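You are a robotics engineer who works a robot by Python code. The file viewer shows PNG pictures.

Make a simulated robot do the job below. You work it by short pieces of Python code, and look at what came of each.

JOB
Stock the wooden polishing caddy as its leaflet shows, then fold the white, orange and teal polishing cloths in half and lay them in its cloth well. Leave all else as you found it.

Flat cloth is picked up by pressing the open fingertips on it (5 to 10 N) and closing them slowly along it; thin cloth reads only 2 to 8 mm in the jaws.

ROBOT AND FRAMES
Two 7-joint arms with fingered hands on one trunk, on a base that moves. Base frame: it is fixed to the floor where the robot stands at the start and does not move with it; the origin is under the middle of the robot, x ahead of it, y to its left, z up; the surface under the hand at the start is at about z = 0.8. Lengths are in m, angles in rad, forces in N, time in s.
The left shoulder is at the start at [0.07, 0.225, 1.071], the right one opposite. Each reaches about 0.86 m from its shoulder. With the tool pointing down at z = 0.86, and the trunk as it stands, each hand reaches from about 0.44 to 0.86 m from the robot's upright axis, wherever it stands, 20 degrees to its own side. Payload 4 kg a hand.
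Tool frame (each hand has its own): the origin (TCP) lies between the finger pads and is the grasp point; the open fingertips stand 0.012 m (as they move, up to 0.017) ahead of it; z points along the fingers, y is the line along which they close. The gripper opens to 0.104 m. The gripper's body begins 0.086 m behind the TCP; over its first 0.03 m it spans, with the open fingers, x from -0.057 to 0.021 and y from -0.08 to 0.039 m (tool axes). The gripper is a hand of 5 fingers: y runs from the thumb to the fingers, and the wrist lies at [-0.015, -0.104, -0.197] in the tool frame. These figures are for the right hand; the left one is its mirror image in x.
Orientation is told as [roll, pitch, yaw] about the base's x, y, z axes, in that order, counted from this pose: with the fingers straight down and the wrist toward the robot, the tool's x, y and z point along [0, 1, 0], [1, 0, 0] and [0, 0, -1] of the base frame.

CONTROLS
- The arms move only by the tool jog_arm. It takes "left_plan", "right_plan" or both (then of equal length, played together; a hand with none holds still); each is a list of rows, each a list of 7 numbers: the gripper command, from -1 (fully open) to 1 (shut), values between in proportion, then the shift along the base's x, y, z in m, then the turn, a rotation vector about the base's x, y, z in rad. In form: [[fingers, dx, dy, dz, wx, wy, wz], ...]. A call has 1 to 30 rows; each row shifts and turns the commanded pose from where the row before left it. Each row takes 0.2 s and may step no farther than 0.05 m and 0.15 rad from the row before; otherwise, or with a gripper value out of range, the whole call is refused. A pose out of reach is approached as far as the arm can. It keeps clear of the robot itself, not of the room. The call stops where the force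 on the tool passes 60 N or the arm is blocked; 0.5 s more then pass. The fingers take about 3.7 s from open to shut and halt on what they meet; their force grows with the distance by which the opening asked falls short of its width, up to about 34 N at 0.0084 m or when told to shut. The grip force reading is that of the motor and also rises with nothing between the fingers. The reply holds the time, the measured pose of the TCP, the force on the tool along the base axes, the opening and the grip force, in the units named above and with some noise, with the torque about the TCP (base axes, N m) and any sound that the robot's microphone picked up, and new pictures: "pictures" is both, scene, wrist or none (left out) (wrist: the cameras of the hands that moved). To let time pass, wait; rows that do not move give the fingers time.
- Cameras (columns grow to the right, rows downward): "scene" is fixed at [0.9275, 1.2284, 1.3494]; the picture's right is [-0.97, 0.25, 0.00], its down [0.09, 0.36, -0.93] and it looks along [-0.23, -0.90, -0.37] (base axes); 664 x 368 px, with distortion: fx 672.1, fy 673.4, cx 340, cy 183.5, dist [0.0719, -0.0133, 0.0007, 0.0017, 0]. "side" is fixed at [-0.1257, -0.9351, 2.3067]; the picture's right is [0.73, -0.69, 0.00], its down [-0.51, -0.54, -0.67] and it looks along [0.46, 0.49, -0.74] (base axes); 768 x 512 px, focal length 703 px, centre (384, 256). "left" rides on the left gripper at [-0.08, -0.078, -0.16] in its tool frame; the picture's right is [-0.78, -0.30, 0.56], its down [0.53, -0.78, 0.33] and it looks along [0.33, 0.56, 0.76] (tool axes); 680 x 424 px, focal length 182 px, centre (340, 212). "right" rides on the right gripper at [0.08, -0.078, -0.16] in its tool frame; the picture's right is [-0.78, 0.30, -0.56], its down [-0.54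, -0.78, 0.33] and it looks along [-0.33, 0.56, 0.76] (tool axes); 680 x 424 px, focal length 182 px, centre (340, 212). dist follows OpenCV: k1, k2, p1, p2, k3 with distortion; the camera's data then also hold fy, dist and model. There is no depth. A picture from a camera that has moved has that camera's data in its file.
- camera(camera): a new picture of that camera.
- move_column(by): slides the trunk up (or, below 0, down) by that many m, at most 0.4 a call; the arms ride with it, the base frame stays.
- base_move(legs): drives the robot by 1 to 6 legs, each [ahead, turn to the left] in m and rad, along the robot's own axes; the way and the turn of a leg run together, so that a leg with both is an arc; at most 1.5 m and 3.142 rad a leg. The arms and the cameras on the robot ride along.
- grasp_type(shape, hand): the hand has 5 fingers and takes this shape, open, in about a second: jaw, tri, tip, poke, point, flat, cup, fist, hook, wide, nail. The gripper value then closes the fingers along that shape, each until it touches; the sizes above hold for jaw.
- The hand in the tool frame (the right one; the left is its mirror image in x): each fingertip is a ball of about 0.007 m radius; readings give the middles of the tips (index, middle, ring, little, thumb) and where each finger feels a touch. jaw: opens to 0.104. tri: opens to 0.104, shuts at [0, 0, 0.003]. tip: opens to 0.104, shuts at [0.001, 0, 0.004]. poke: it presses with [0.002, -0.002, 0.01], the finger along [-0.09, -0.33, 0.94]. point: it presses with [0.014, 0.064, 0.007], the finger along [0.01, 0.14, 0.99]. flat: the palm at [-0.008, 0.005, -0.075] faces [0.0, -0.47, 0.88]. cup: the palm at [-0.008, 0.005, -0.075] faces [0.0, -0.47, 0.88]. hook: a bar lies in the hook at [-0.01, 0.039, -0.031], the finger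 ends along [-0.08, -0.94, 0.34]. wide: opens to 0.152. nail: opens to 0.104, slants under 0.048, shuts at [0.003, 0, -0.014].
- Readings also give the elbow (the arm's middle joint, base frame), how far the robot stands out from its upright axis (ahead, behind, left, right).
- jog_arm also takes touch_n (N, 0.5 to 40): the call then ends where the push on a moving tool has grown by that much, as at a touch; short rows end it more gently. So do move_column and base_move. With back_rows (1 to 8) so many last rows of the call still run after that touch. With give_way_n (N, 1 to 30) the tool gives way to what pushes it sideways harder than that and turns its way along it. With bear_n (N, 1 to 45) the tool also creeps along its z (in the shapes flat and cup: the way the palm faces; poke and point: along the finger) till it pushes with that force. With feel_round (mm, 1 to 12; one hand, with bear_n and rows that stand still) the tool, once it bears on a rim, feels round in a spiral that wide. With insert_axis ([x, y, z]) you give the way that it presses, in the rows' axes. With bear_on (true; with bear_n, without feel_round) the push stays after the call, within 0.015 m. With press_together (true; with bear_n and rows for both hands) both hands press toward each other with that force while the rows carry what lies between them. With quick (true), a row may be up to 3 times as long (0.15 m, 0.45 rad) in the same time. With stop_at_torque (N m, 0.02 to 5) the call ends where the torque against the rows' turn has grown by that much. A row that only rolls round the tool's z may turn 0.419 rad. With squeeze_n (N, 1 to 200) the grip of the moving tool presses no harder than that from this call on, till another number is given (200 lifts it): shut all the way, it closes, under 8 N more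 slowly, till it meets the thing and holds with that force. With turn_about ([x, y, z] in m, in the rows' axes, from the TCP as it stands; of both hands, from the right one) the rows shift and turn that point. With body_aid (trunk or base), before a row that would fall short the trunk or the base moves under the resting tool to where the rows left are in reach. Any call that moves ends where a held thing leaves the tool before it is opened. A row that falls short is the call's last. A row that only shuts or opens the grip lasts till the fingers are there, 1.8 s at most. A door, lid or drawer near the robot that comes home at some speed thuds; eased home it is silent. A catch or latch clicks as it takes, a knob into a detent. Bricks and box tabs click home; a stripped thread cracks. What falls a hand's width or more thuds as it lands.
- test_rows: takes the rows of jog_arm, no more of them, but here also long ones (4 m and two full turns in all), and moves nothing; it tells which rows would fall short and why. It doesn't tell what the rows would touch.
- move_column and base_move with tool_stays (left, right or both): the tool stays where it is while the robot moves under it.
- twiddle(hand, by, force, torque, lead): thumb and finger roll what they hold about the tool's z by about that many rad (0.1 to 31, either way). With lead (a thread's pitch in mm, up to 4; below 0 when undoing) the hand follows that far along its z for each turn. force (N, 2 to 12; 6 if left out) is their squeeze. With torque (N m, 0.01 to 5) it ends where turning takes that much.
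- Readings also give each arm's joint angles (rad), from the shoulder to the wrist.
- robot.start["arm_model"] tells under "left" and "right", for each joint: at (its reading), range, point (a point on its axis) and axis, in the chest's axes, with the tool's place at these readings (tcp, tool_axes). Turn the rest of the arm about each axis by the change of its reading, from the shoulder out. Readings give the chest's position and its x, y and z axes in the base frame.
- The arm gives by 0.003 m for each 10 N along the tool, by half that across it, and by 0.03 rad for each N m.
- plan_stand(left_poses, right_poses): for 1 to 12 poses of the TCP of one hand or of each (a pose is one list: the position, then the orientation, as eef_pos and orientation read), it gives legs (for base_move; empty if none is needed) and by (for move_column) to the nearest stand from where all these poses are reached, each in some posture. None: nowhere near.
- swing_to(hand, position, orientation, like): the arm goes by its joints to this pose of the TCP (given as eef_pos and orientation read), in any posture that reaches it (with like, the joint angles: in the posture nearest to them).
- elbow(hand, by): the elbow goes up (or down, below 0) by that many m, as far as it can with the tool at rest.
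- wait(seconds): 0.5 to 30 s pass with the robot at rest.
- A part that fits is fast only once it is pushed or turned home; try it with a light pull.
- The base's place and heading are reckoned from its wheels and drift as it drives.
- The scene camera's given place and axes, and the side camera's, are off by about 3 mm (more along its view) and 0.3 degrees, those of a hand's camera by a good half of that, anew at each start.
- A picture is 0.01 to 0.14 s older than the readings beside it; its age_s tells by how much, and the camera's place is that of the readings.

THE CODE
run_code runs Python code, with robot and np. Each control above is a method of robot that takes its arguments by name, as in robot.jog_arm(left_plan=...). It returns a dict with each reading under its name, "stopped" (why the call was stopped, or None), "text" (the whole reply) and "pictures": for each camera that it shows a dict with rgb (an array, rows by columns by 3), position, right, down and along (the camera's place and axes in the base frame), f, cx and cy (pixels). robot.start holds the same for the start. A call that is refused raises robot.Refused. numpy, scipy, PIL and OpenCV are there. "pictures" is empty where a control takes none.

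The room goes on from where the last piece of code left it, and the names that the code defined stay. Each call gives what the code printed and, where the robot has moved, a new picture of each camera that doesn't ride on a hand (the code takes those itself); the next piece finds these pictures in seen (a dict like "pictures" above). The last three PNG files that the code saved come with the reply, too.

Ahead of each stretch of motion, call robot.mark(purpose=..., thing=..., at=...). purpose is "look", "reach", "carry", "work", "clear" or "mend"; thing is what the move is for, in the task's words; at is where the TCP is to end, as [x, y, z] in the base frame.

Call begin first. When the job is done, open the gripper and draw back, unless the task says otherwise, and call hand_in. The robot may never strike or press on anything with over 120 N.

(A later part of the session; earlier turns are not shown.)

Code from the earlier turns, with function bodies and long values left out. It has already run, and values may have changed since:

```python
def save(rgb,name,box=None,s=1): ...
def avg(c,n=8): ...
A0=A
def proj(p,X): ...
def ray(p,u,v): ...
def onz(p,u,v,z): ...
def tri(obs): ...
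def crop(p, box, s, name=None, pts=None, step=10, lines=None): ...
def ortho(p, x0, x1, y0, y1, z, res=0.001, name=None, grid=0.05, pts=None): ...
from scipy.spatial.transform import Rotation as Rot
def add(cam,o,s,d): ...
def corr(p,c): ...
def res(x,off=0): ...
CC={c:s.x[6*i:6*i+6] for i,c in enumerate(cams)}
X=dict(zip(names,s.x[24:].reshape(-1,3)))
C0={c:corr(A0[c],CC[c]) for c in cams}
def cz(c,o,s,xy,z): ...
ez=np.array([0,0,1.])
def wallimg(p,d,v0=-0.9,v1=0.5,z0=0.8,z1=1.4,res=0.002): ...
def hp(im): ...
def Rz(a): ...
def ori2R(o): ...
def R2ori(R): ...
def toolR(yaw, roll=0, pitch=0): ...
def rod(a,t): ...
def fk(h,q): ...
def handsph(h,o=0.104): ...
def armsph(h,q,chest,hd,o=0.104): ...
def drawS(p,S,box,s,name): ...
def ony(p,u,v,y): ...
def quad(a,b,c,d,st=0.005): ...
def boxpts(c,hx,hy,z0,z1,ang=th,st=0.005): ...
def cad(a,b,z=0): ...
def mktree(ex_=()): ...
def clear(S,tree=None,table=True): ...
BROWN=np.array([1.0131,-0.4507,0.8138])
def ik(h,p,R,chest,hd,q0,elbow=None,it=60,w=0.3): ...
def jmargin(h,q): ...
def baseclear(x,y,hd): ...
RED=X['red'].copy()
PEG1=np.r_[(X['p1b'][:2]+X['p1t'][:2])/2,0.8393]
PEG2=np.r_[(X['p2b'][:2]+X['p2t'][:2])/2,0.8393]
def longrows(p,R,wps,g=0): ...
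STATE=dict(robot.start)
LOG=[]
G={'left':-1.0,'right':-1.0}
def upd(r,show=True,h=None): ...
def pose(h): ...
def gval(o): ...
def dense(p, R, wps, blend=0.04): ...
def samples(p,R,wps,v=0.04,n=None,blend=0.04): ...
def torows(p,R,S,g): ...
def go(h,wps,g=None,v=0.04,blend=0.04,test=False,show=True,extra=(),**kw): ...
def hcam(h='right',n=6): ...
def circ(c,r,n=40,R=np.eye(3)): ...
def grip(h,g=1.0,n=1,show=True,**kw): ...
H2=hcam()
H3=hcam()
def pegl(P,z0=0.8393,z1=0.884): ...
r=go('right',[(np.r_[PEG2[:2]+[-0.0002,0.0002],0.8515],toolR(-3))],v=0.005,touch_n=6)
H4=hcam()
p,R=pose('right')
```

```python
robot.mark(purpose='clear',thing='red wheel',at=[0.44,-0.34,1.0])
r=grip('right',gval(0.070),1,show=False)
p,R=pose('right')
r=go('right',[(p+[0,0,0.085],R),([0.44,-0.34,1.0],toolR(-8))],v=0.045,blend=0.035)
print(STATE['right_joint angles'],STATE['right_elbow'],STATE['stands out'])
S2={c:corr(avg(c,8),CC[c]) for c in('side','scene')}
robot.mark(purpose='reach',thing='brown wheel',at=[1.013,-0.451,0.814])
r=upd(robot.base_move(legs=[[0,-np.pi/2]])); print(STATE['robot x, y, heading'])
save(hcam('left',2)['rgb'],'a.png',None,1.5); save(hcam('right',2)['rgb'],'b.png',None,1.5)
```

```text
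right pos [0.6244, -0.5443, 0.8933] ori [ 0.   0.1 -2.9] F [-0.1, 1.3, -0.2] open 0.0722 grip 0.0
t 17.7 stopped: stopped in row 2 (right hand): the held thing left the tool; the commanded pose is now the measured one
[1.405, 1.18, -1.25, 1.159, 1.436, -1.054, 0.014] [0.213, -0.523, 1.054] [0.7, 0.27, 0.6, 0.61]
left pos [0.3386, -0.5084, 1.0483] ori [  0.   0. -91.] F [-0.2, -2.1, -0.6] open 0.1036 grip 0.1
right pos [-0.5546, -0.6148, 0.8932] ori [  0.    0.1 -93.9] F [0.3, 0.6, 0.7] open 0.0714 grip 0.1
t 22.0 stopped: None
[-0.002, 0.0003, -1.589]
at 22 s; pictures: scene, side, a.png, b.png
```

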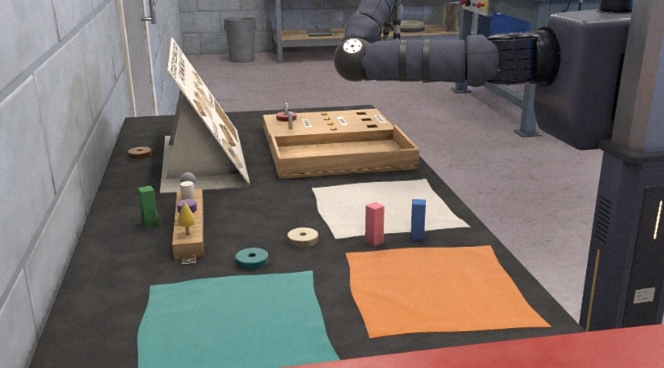

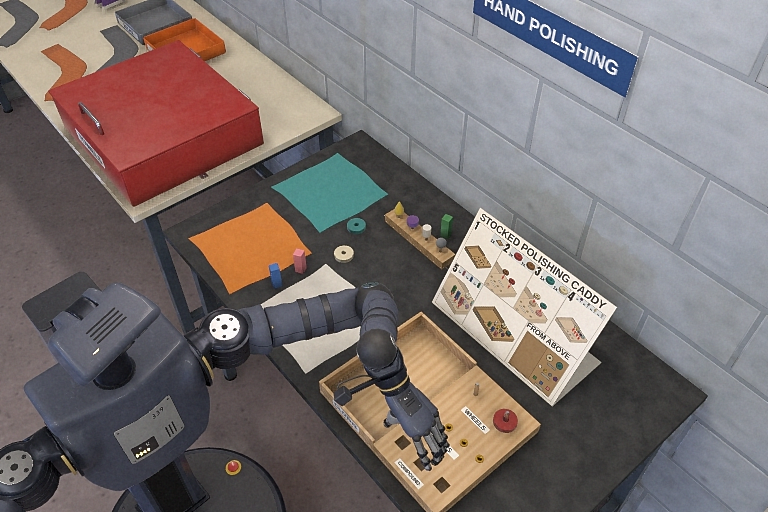

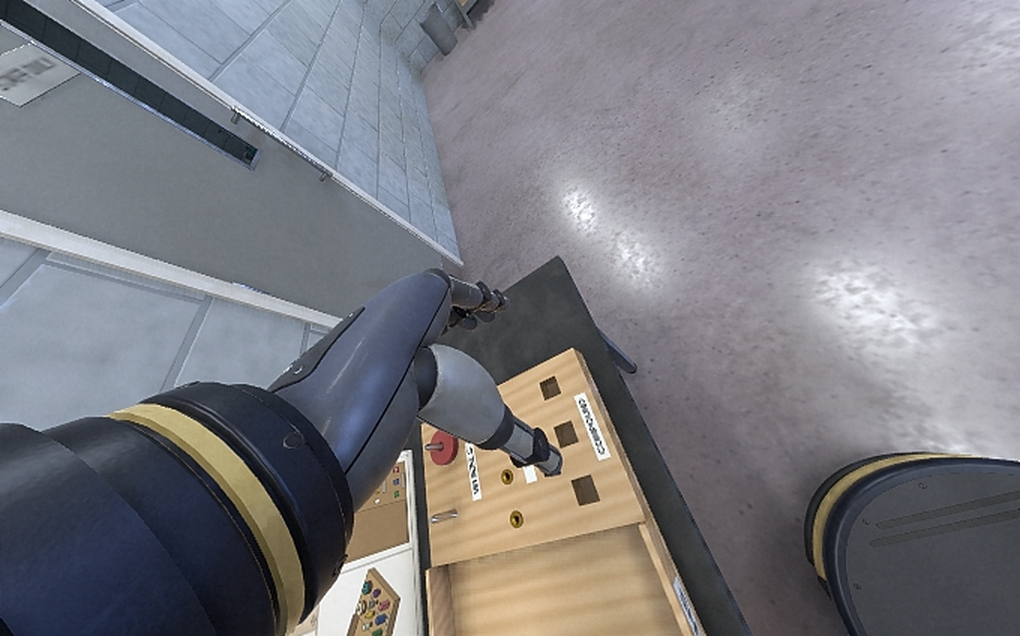

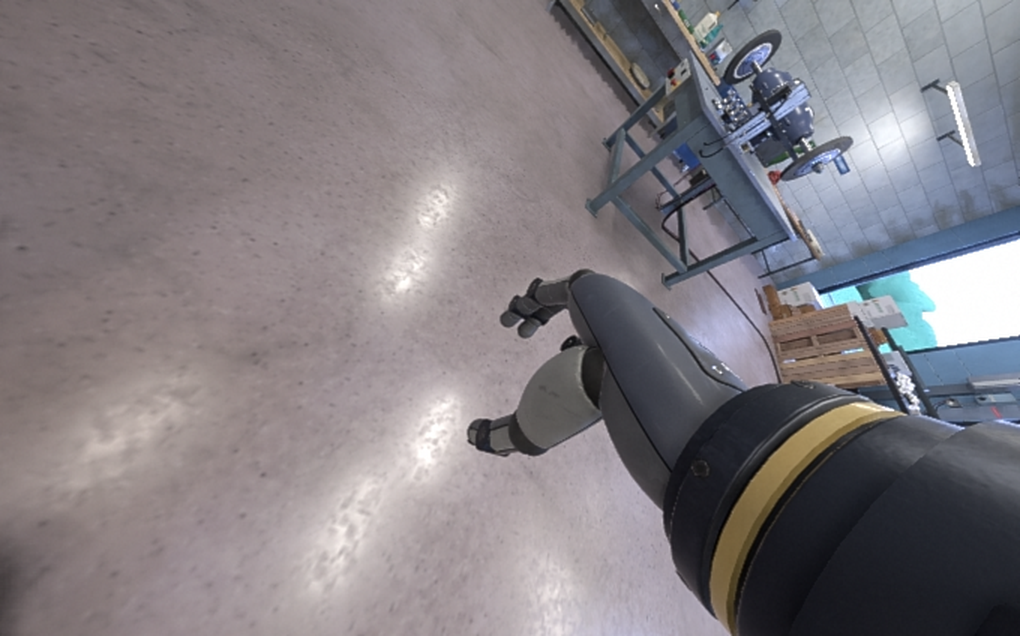

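```python
HL=hcam('left',4)
print('leg foot',onz(HL,630/1.5,367/1.5,0.0),'table corner',onz(HL,558/1.5,255/1.5,0.8))
S3={c:corr(avg(c,6),CC[c]) for c in('side','scene')}
d=np.abs(S3['scene']['f32']-A0['scene']['f32']).mean(2); save(np.dstack([np.clip(d*5,0,255)]*3),'a.png',None,2)
class Halt(Exception): pass
_go=go
def go(h,wps,ok=(),**kw):
    r=_go(h,wps,**kw)
    if kw.get('test'): return r
    if r['stopped'] and not any(k in r['stopped'] for k in ok): raise Halt(r['stopped'])
    return r
def base(): return np.array(STATE['robot x, y, heading'])
def rf(x,y,z):
    b=base(); return np.r_[b[:2],0]+Rz(b[2])@np.array([x,y,z])
hd=np.degrees(base()[2])
r=go('right',[(rf(0.44,-0.34,1.0),toolR(hd-8))],v=0.045)
print(STATE['right_joint angles'],STATE['right_elbow'],STATE['stands out'])
r=upd(robot.base_move(legs=[[1.05,0.02]])); print(STATE['robot x, y, heading'])
HL=hcam('left',3); save(HL['rgb'],'b.png',None,1.5)
```

```text
leg foot [ 0.35529744 -0.75419013  0.        ] table corner [ 0.29360721 -0.78607164  0.8       ]
right pos [-0.3504, -0.4338, 0.9999] ori [ -0.1   0.  -98.9] F [0.4, -0.2, -0.2] open 0.0714 grip 0.0
t 24.3 stopped: None
[1.546, 1.431, -1.068, 2.239, 1.346, -1.559, 0.904] [-0.551, -0.124, 1.079] [0.58, 0.27, 0.6, 0.62]
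left pos [0.3384, -1.5481, 1.0478] ori [  0.    0.  -90.4] F [1.5, -0.6, -0.1] open 0.1036 grip 0.1
right pos [-0.3513, -1.4798, 0.9994] ori [ -0.1   0.  -98.4] F [1.2, -0.6, -0.1] open 0.0714 grip 0.1
t 29.5 stopped: None
[-0.0082, -1.0429, -1.584]
at 30 s; pictures: scene, side, a.png, b.png
```

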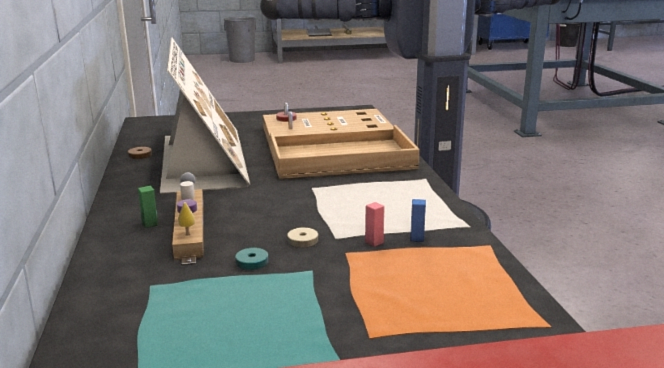

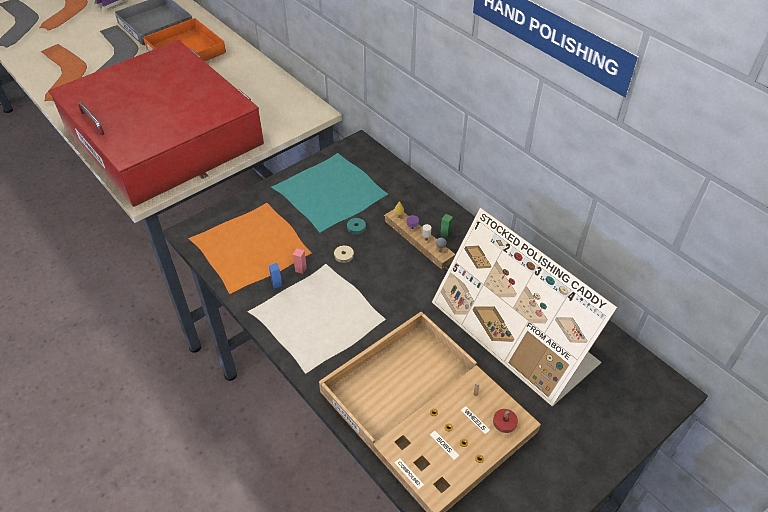

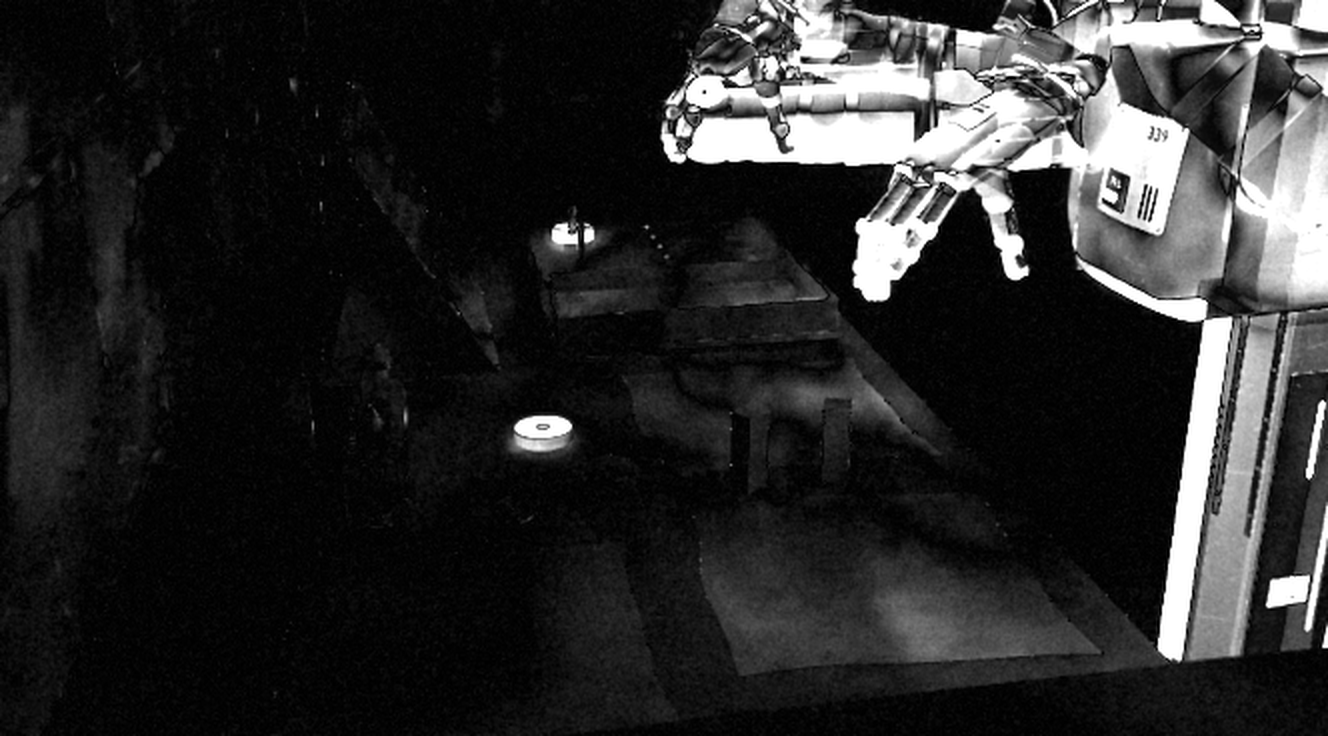

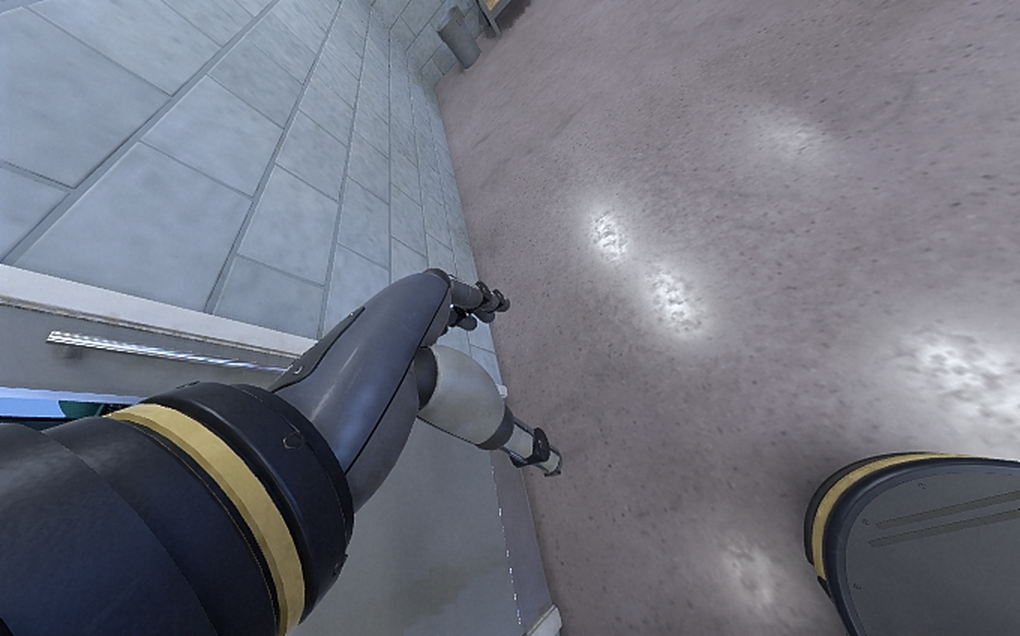

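```python
def wrap(a): return (a+np.pi)%(2*np.pi)-np.pi
b=base(); tgt=np.array([0.45,-1.12]); d=b[:2]-tgt
turn=wrap(np.arctan2(d[1],d[0])-b[2]); print(np.degrees(turn))
r=upd(robot.base_move(legs=[[0,float(turn)],[-float(np.linalg.norm(d)),0]])); print(STATE['robot x, y, heading'])
H=hcam('right',4); save(H['rgb'],'a.png',None,2)
ortho(H,0.2,1.15,-0.9,0.3,0.8393,0.001,'b.png',pts=[X[k] for k in('b1','b2','b3','b4','s1','s2','s3','cFR','lW','lB','lC')])
```

```text
-98.79500578438893
left pos [-0.1055, -1.3727, 1.047] ori [0.000e+00 1.000e-01 1.698e+02] F [1.1, -0.1, -0.1] open 0.1036 grip 0.1
right pos [0.0797, -0.7045, 0.9994] ori [-1.000e-01  0.000e+00  1.618e+02] F [0.0, -0.1, 0.5] open 0.0714 grip 0.1
t 36.6 stopped: None
[0.4506, -1.118, 2.965]
at 37 s; pictures: scene, side, a.png, b.png
```

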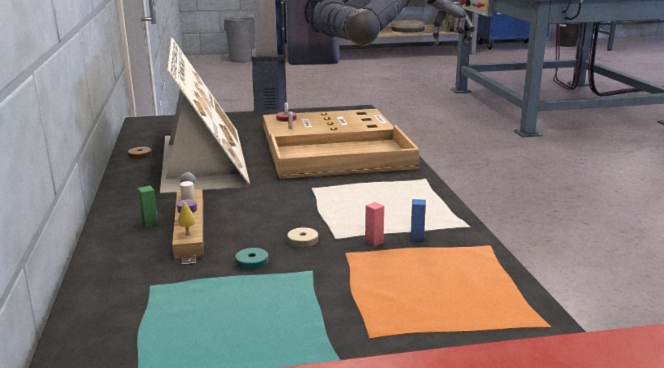

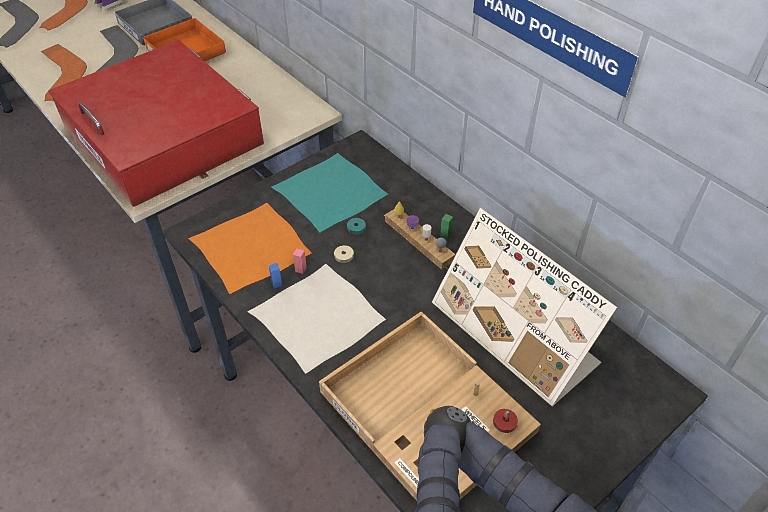

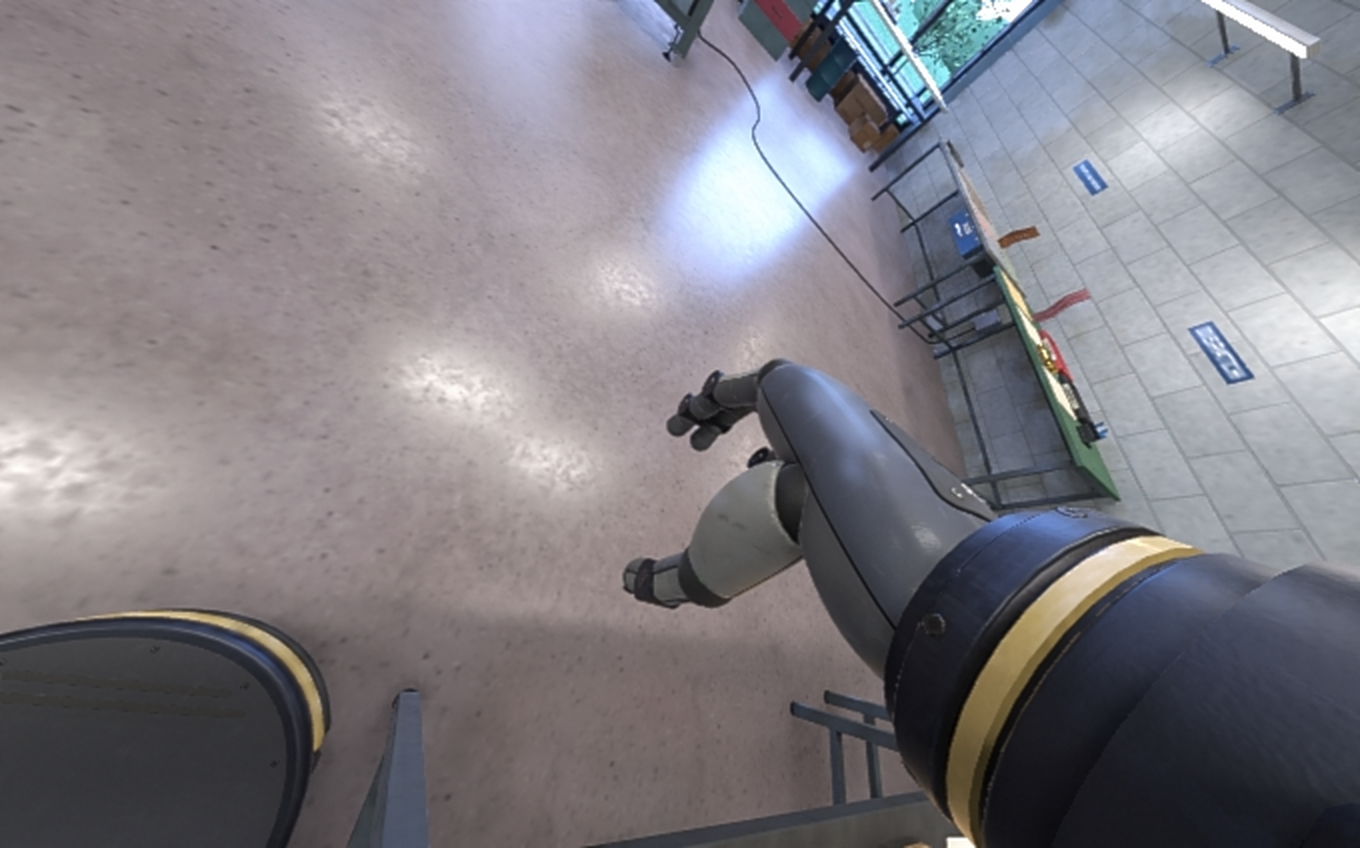

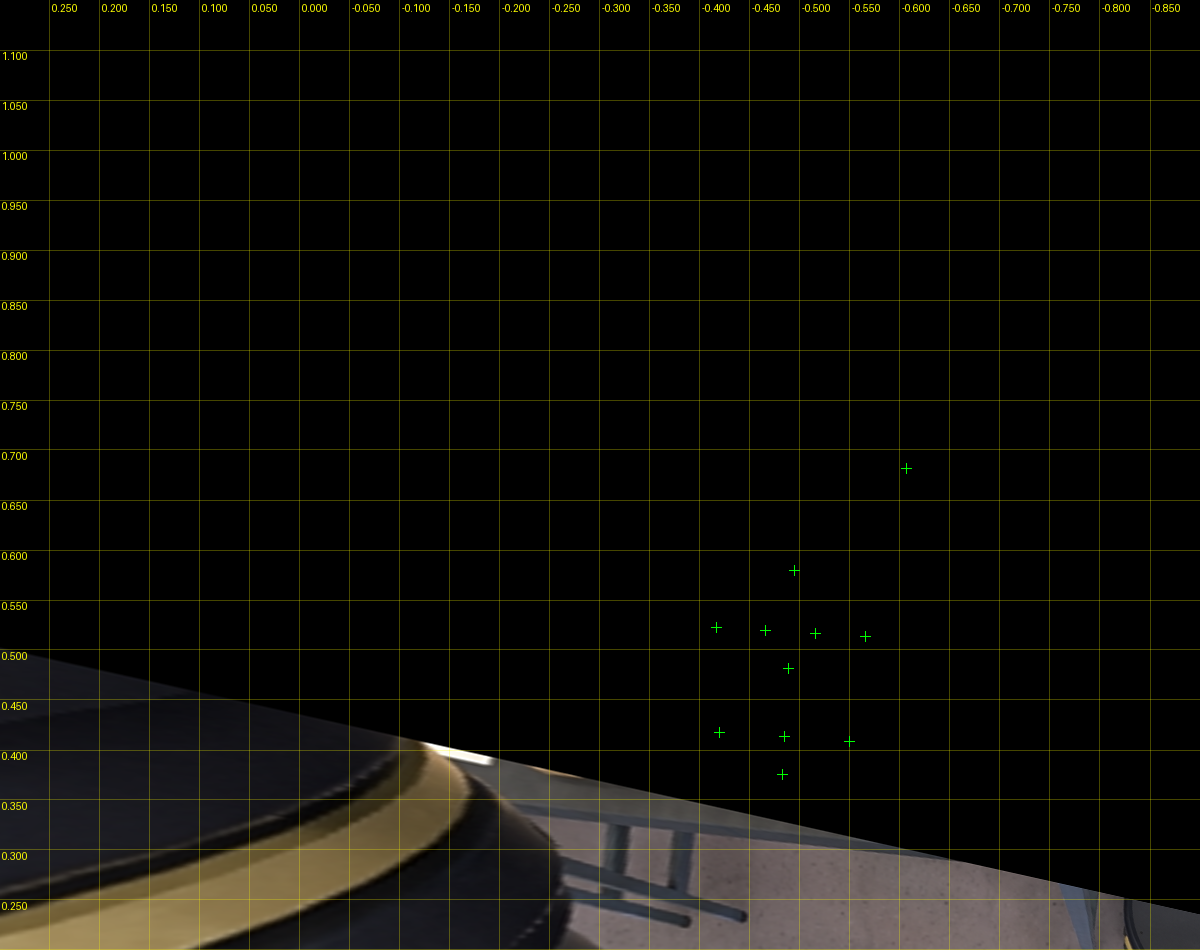

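```python
print(onz(H,408/2,695/2,0.0),onz(H,795/2,709/2,0.0))
print('elbow odo',STATE['right_elbow'], 'side est',onz(C0['side'],446,427,STATE['right_elbow'][2]))
a=onz(H,408/2,695/2,0.0)
if np.linalg.norm(a[:2]-[0.358,-0.748])<0.035:
    r=upd(robot.base_move(legs=[[0,float(wrap(np.radians(115)-base()[2]))]])); print(STATE['robot x, y, heading'],STATE['right_elbow'])
    H=hcam('right',6); save(H['rgb'],'a.png',None,2)
    ortho(H,0.33,0.75,-0.65,-0.15,0.8393,0.0004,'b.png',pts=[X[k] for k in('b1','b2','b3','b4','s1','s2','s3','cFR','lW','lB','lC')])
```

```text
[ 0.35724996 -0.75022582  0.        ] [0.50780512 0.51480169 0.        ]
elbow odo [0.419, -0.557, 1.079] side est [ 0.41175925 -0.53807508  1.079     ]
left pos [-0.0716, -0.8071, 1.0475] ori [1.000e-01 0.000e+00 1.145e+02] F [0.0, 0.5, -0.9] open 0.1036 grip 0.1
right pos [0.5825, -0.578, 0.9998] ori [-1.000e-01  0.000e+00  1.066e+02] F [0.2, -0.1, 0.4] open 0.0714 grip 0.1
t 39.7 stopped: None
[0.4558, -1.1186, 1.999] [0.897, -0.771, 1.079]
at 40 s; pictures: scene, side, a.png, b.png
```

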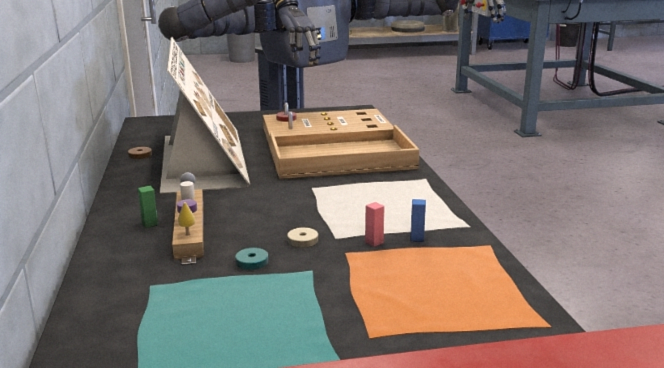

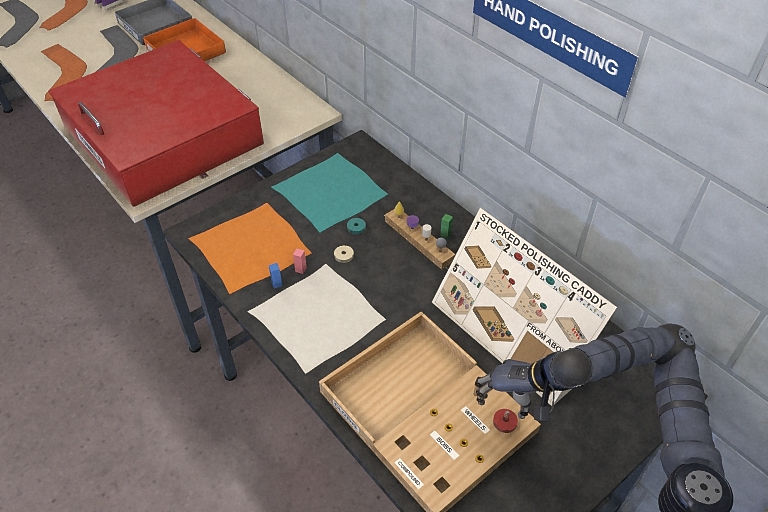

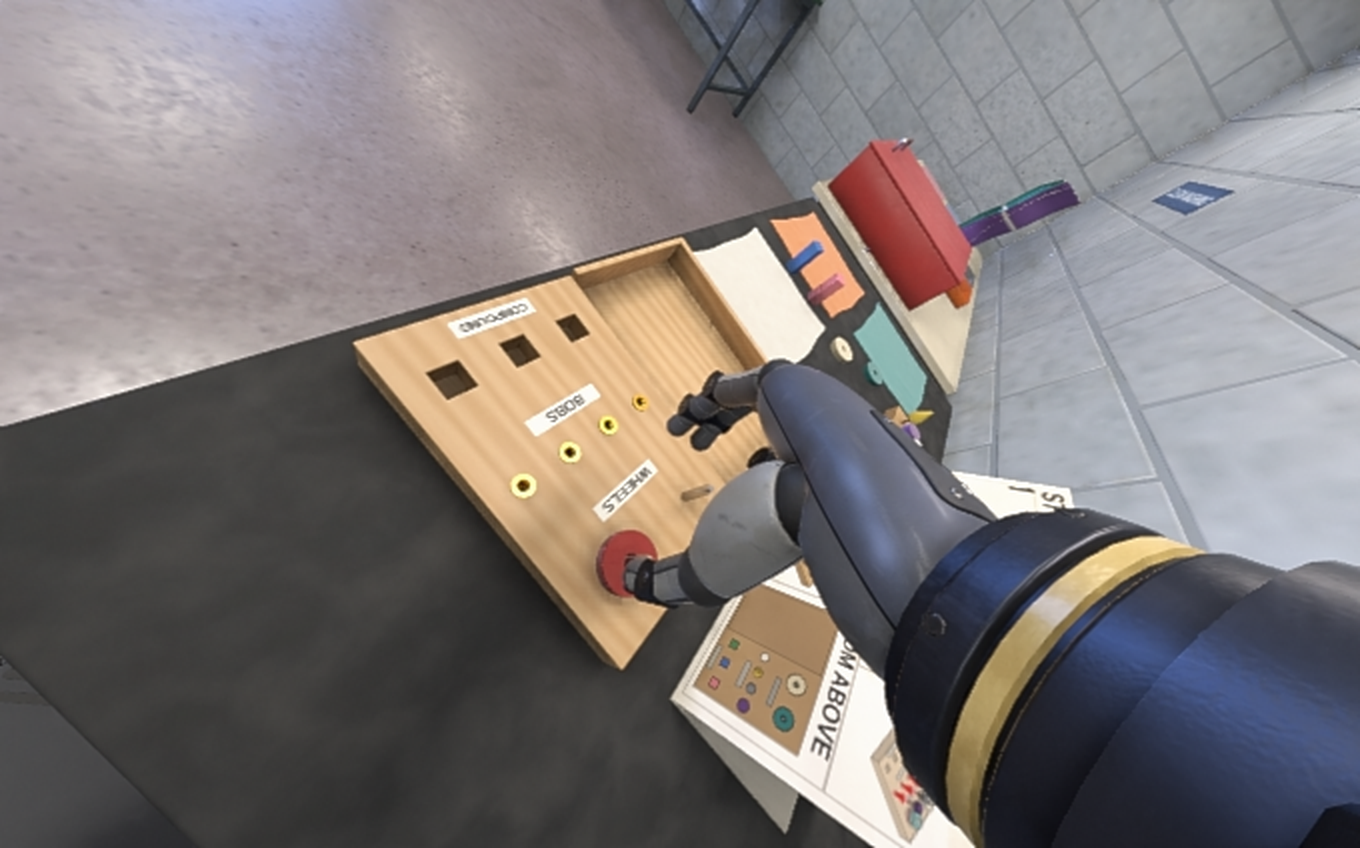

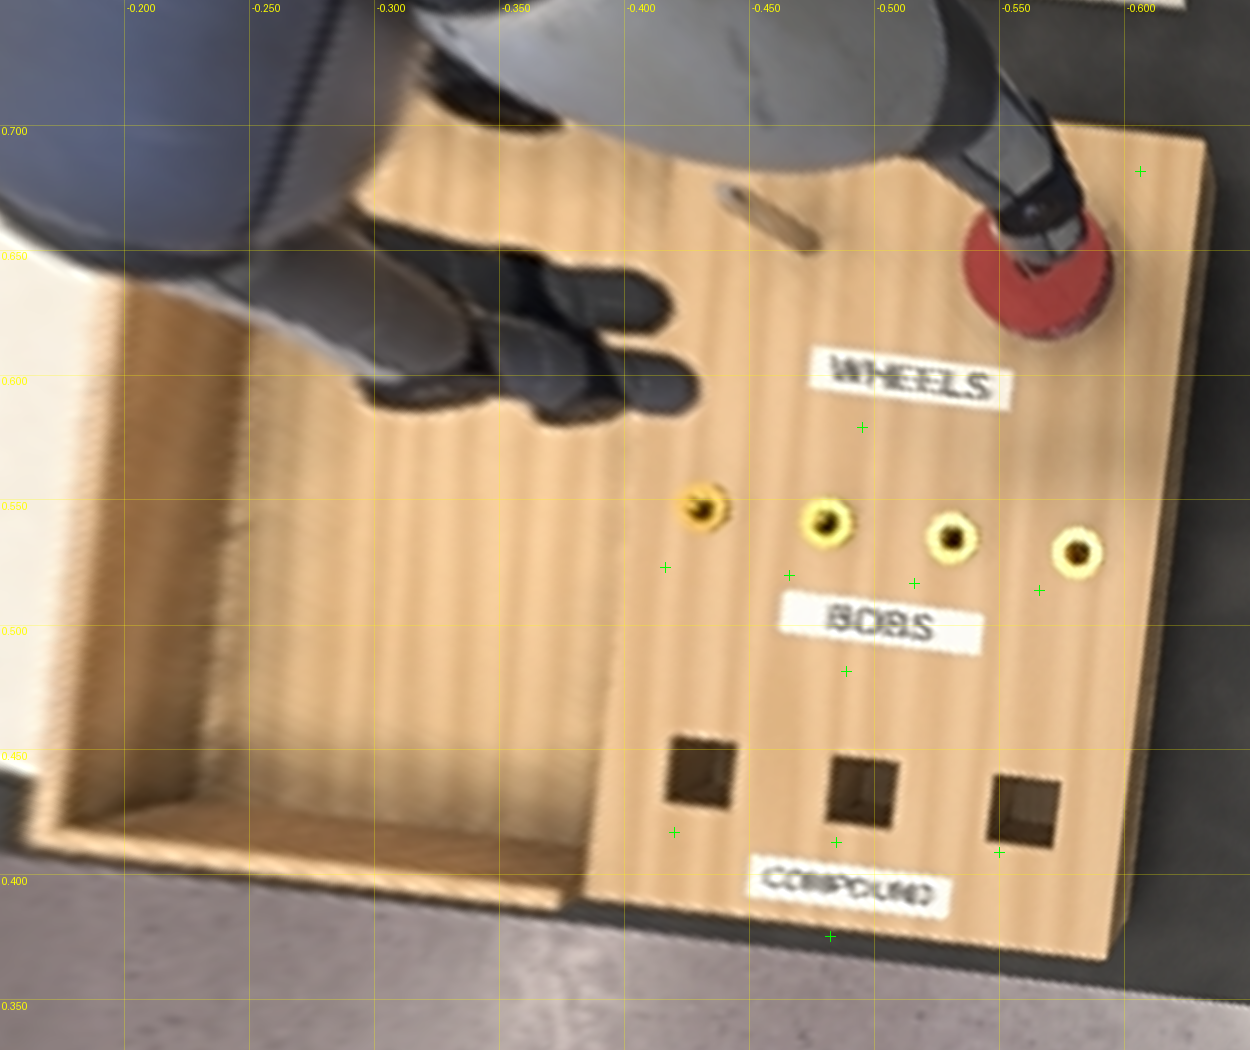

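```python
W=np.zeros(3)  # odom->world: x,y,angle
def o2w(p): return np.asarray(p,float)@Rz(W[2]).T+np.r_[W[:2],0]
def w2o(p): return (np.asarray(p,float)-np.r_[W[:2],0])@Rz(W[2])
def camw(p):
    q=dict(p); q['position']=o2w(p['position'])
    for k in('right','down','along'): q[k]=Rz(W[2])@p[k]
    return q
def hcam(h='right',n=6): return camw(corr(avg(h,n),CC[h]))
def fcam(c,n=6): return corr(avg(c,n),CC[c])
def pose(h): return o2w(STATE[h+'_eef_pos']),Rz(W[2])@ori2R(STATE[h+'_orientation'])
def base():
    b=STATE['robot x, y, heading']; return np.r_[o2w([b[0],b[1],0])[:2],b[2]+W[2]]
def chest(): return o2w(STATE['chest position'])
def torows(p,R,S,g):
    gs=g if hasattr(g,'__len__') else [g]*len(S); rows=[]; Q0=Rz(-W[2])
    for (q,Q),gg in zip(S,gs):
        rows.append([float(gg)]+[float(a) for a in Q0@(q-p)]+[float(a) for a in Q0@Rot.from_matrix(Q@R.T).as_rotvec()]); p,R=q,Q
    return rows
def upd(r,show=True,h=None):
    for k,v in r.items():
        if k not in('pictures','text'): STATE[k]=v
    LOG.append(r['text'])
    if show:
        for hh in ([h] if h else ['left','right']):
            p,R=pose(hh)
            print(hh,'pos',np.round(p,4),'ori',np.round(np.degrees(R2ori(R)),1),'F',STATE[hh+'_wrist_force'],'open',STATE[hh+'_opening'],'grip',STATE[hh+'_finger_force'])
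        print('t',STATE['clock'],'stopped:',r['stopped'],[l for l in r['text'].split('\n') if 'sound' in l or 'short' in l or 'heard' in l])
    return r
def fitW(meas,true,apply=True,rot=True):
    # meas: as seen under the present W
    global W
    a=np.array(meas)[:,:2]; b=np.array(true)[:,:2]; ac,bc=a.mean(0),b.mean(0)
    M=(a-ac).T@(b-bc); ang=np.arctan2(M[0,1]-M[1,0],M[0,0]+M[1,1])*rot; R=Rz(ang)[:2,:2]; t=bc-R@ac
    e=a@R.T+t-b
    print('drift deg %.2f shift mm'%np.degrees(ang),np.round((bc-ac)*1000,1),'resid mm',np.round(np.abs(e).max()*1000,1))
    if apply: W=np.r_[R@W[:2]+t,W[2]+ang]
    return e
pts=dict(b1=(704,508),b2=(828,522),b3=(952,538),b4=(1077,552),s1=(701,772),s2=(862,792),s3=(1024,811),lW=(911,378),lB=(881,622),lC=(850,887),cFR=(1205,139))
meas=[]
for k,(u,v) in pts.items():
    q=np.array([0.75-v*0.0004,-0.15-u*0.0004,0.8393]); c=H['position']; meas.append(c+(q-c)*(X[k][2]-c[2])/(q[2]-c[2]))
print(np.round(fitW(meas,[X[k] for k in pts])*1000,1).tolist()); print(W,base())
H5=hcam('right',10)
ortho(H5,0.3,1.05,-0.7,0.55,0.8015,0.0008,'a.png',pts=[X[k] for k in('wNL','wFL','oNR','oFR','oNL','oFL','tNR','tFL')]+[[0.9516,-0.5943],[0.7613,-0.5874]])
S=np.vstack([armsph(h,STATE[h+'_joint angles'],chest(),base()[2],0.07) for h in('right',)])
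drawS(fcam('side'),S,(440,300,768,512),4,'b.png')
```

```text
drift deg 3.33 shift mm [-19.2  14.8] resid mm 0.8
[[-0.2, -0.3], [0.0, -0.2], [-0.2, 0.2], [-0.0, 0.2], [0.2, -0.0], [-0.1, -0.2], [0.2, -0.1], [0.3, 0.2], [-0.1, 0.5], [-0.8, 0.2], [0.5, -0.4]]
[-0.04817496 -0.01582922  0.05804447] [ 0.47174952 -1.10610356  2.05704447]
at 40 s; pictures: a.png, b.png
```

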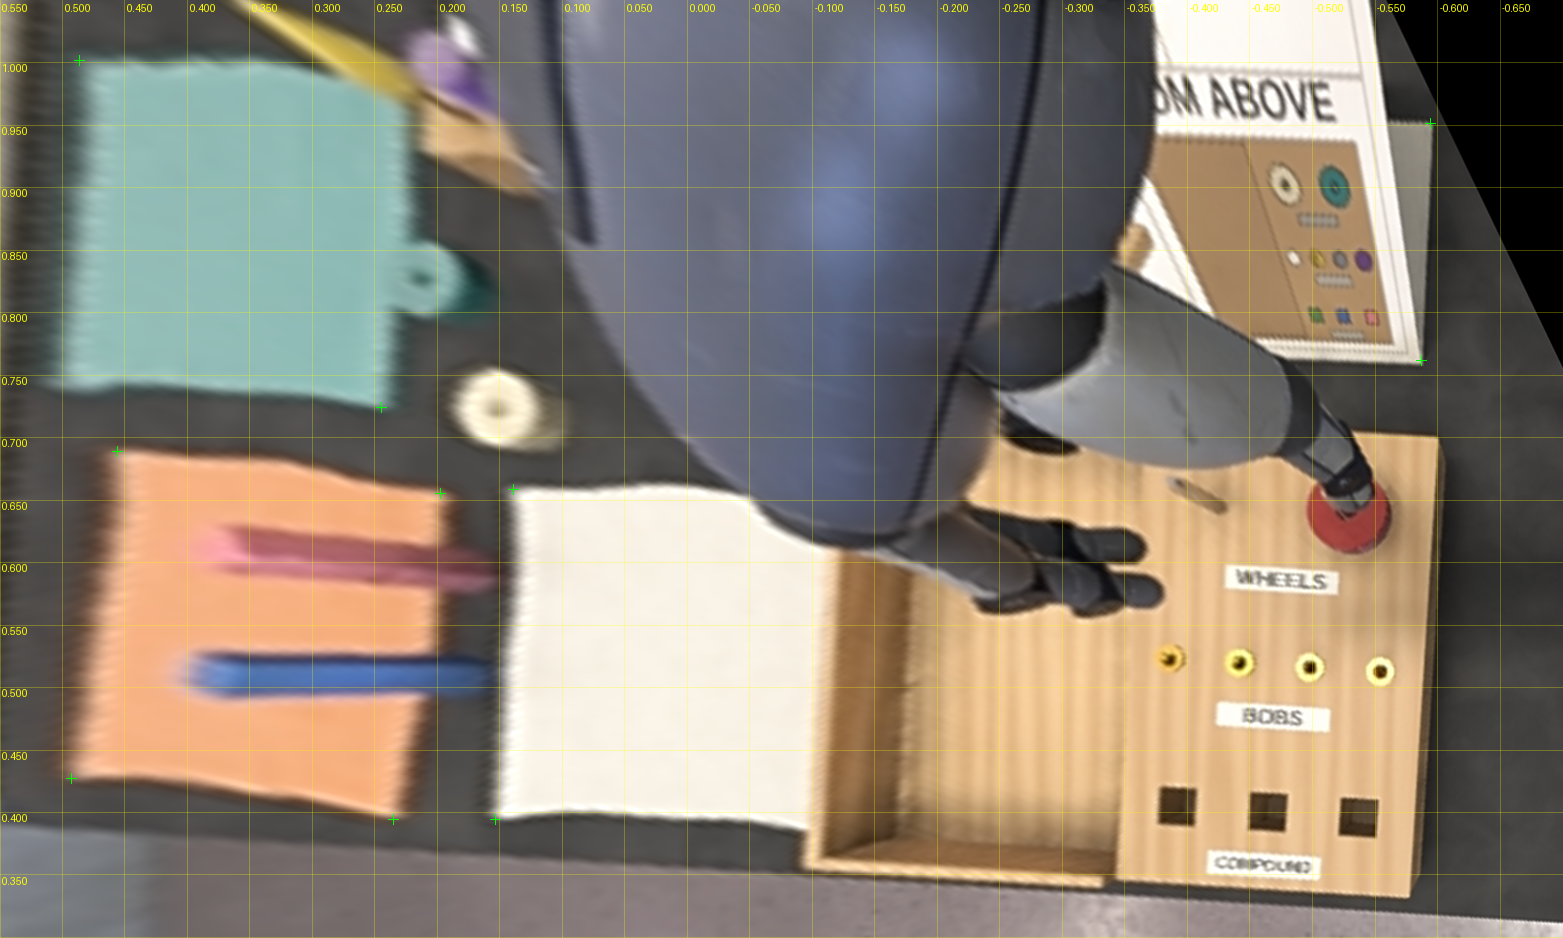

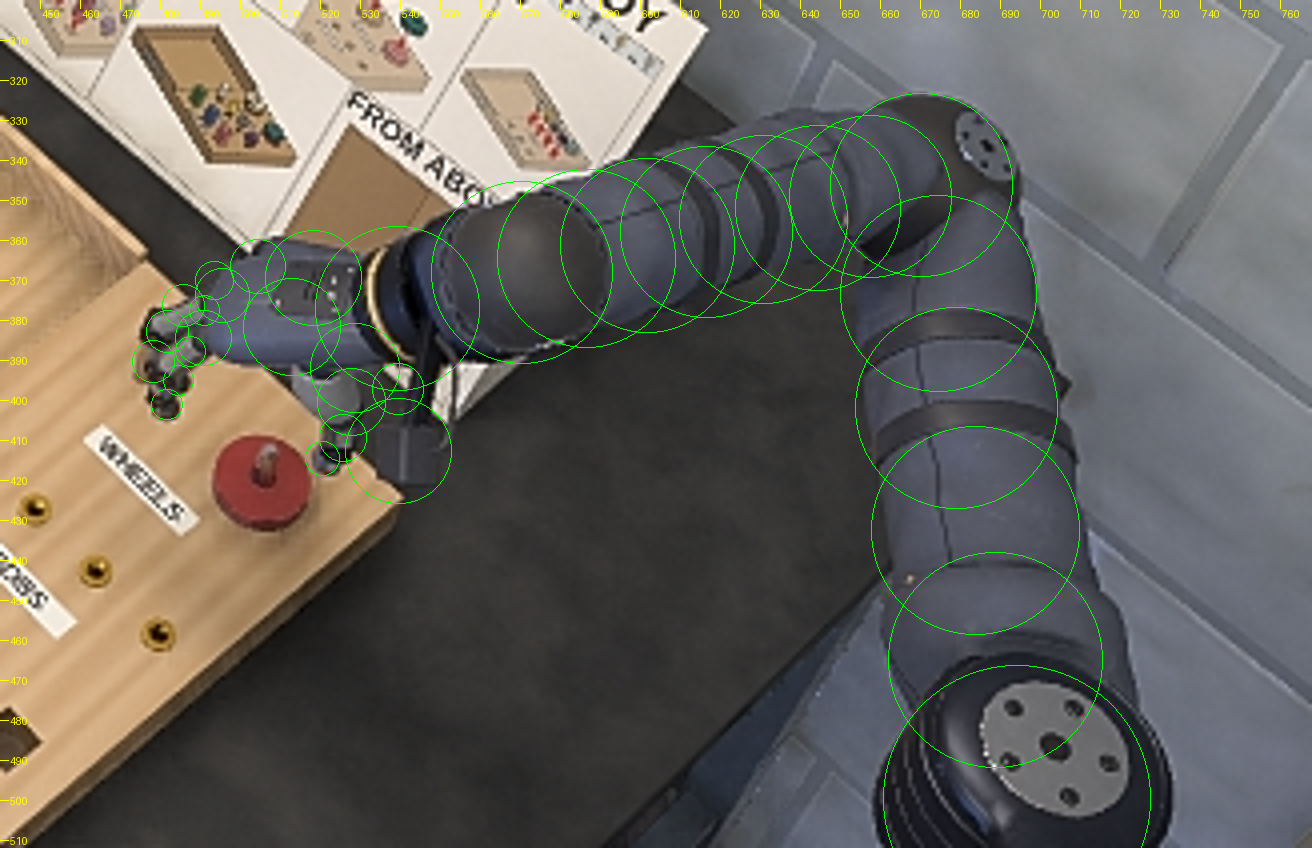

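```python
def swiv(h,q):
    t,Q,P,Ax=fk(h,q); n=P[5]-P[1]; n/=np.linalg.norm(n); e1=np.cross(n,ez); e1/=np.linalg.norm(e1); e2=np.cross(e1,n)
    if h=='left': e1=-e1
    v=P[3]-P[1]; return np.degrees(np.arctan2(v@e2,v@e1))
def elb(h,p,R,ch,hd,sw):
    sg=1 if h=='right' else -1
    sh=ch+Rz(hd)@np.array([0.07,-0.225*sg,0]); Wr=p+R@np.array([-0.015*sg,-0.104,-0.197]); D=np.linalg.norm(Wr-sh); n=(Wr-sh)/D
    a=(0.33**2-0.31**2+D*D)/(2*D); r=np.sqrt(max(0.33**2-a*a,0)); e1=np.cross(n,ez); e1/=np.linalg.norm(e1); e2=np.cross(e1,n)
    return sh+a*n+r*(np.cos(np.radians(sw))*e1*sg+np.sin(np.radians(sw))*e2),D
def simpath(h,S,sws=(-35,-15,10),o=0.078,tree=None,ch=None,hd=None,q0=None,verbose=False):
    ch=chest() if ch is None else ch; hd=base()[2] if hd is None else hd
    for sw in sws:
        q=np.array(STATE[h+'_joint angles']) if q0 is None else q0; out=[]
        for p,R in S:
            E,D=elb(h,p,R,ch,hd,sw); q,e=ik(h,p,R,ch,hd,q,E); d=clear(armsph(h,q,ch,hd,o),tree)
            jm=jmargin(h,q); out.append((d[:21].min(),d[:21].argmin(),d[21:].min(),21+d[21:].argmin(),jm.min(),jm.argmin()+1,e,D))
        out=np.array(out); i=out[:,0].argmin(); j=out[:,2].argmin(); k=out[:,4].argmin()
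        print('sw',sw,'hand %.3f (sph %d,row %d) arm %.3f (sph %d,row %d) jm %.2f (j%d,row %d) err %.4f D %.2f..%.2f'%(out[i,0],out[i,1],i,out[j,2],out[j,3],j,out[k,4],out[k,5],k,out[:,6].max(),out[:,7].min(),out[:,7].max()))
    if verbose: print(np.round(out,3))
    return q
print([round(swiv('right',np.array(q))) for q in ([1.696,0.66,-1.164,1.929,1.211,-1.772,1.15],[1.489,-0.051,-1.37,0.565,1.169,-0.99,0.307],[1.417,1.173,-1.211,1.147,1.426,-1.094,0.002],STATE['right_joint angles'])])
RB=toolR(105,-8); p,R=pose('right'); print(p)
for wps in [[([0.76,-0.69,0.99],toolR(100),0.1),([0.99,-0.69,0.92],RB,0.07),([1.005,-0.56,0.885],RB)],
            [([0.80,-0.68,1.02],toolR(95),0.1),([0.985,-0.68,0.96],toolR(100,-8),0.07),([1.005,-0.56,0.89],RB)]]:
    S=go('right',wps,test=True); simpath('right',S)
S=samples(np.array([1.005,-0.56,0.885]),RB,[(BROWN+[0,0,0.045],RB),(BROWN,RB)],0.015); simpath('right',S,verbose=True)
```

```text
[-13, -13, -12, -14]
[ 0.56687492 -0.55906388  0.9998    ]
17 ['every row is in reach', 'right fingertips at the last pose, as now bent (base frame): [[1.003, -0.565, 0.88], [1.021, -0.561, 0.883], [1.038, -0.608, 0.943], [1.048, -0.607, 0.952], [1.029, -0.646, 0.882]]']
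sw -35 hand 0.025 (sph 18,row 16) arm 0.033 (sph 27,row 16) jm 0.05 (j4,row 5) err 0.0000 D 0.25..0.47
sw -15 hand 0.025 (sph 18,row 16) arm 0.031 (sph 27,row 16) jm 0.02 (j2,row 9) err 0.0120 D 0.25..0.47
sw 10 hand 0.009 (sph 7,row 9) arm 0.031 (sph 27,row 16) jm 0.02 (j1,row 0) err 0.0528 D 0.25..0.47
16 ['every row is in reach', 'right fingertips at the last pose, as now bent (base frame): [[1.003, -0.565, 0.885], [1.02, -0.562, 0.888], [1.038, -0.608, 0.948], [1.048, -0.607, 0.957], [1.029, -0.647, 0.887]]']
sw -35 hand 0.019 (sph 7,row 8) arm 0.033 (sph 27,row 15) jm 0.02 (j1,row 6) err 0.0001 D 0.27..0.47
sw -15 hand 0.019 (sph 7,row 8) arm 0.031 (sph 27,row 15) jm 0.04 (j2,row 10) err 0.0000 D 0.27..0.47
sw 10 hand 0.002 (sph 6,row 9) arm 0.031 (sph 27,row 15) jm 0.02 (j1,row 0) err 0.0386 D 0.27..0.47
sw -35 hand 0.017 (sph 19,row 4) arm 0.033 (sph 27,row 1) jm 0.27 (j1,row 11) err 0.0000 D 0.48..0.55
sw -15 hand 0.017 (sph 19,row 4) arm 0.031 (sph 27,row 2) jm 0.38 (j2,row 0) err 0.0000 D 0.48..0.55
sw 10 hand 0.017 (sph 19,row 4) arm 0.030 (sph 27,row 3) jm 0.37 (j2,row 0) err 0.0000 D 0.48..0.55
[[2.50e-02 1.80e+01 3.10e-02 2.70e+01 3.70e-01 2.00e+00 0.00e+00 4.78e-01]
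 [2.50e-02 1.80e+01 3.00e-02 2.70e+01 4.04e-01 2.00e+00 0.00e+00 4.85e-01]
 [2.50e-02 1.80e+01 3.00e-02 2.70e+01 4.47e-01 2.00e+00 0.00e+00 4.94e-01]
 [2.10e-02 1.90e+01 3.00e-02 2.70e+01 4.91e-01 2.00e+00 0.00e+00 5.04e-01]
 [1.70e-02 1.90e+01 3.00e-02 2.70e+01 5.35e-01 2.00e+00 0.00e+00 5.13e-01]
 [1.70e-02 1.90e+01 3.10e-02 2.70e+01 5.79e-01 2.00e+00 0.00e+00 5.23e-01]
 [1.90e-02 1.90e+01 3.10e-02 2.70e+01 6.24e-01 2.00e+00 0.00e+00 5.33e-01]
 [2.40e-02 1.90e+01 3.10e-02 2.70e+01 6.65e-01 2.00e+00 0.00e+00 5.42e-01]
 [2.40e-02 1.80e+01 3.10e-02 2.70e+01 6.98e-01 2.00e+00 0.00e+00 5.49e-01]
 [2.40e-02 1.80e+01 3.20e-02 2.70e+01 7.18e-01 2.00e+00 0.00e+00 5.53e-01]
 [2.40e-02 1.80e+01 3.20e-02 2.70e+01 7.25e-01 2.00e+00 0.00e+00 5.54e-01]
 [2.40e-02 1.80e+01 3.20e-02 2.70e+01 7.27e-01 2.00e+00 0.00e+00 5.55e-01]]
at 40 s; pictures: scene, side
```

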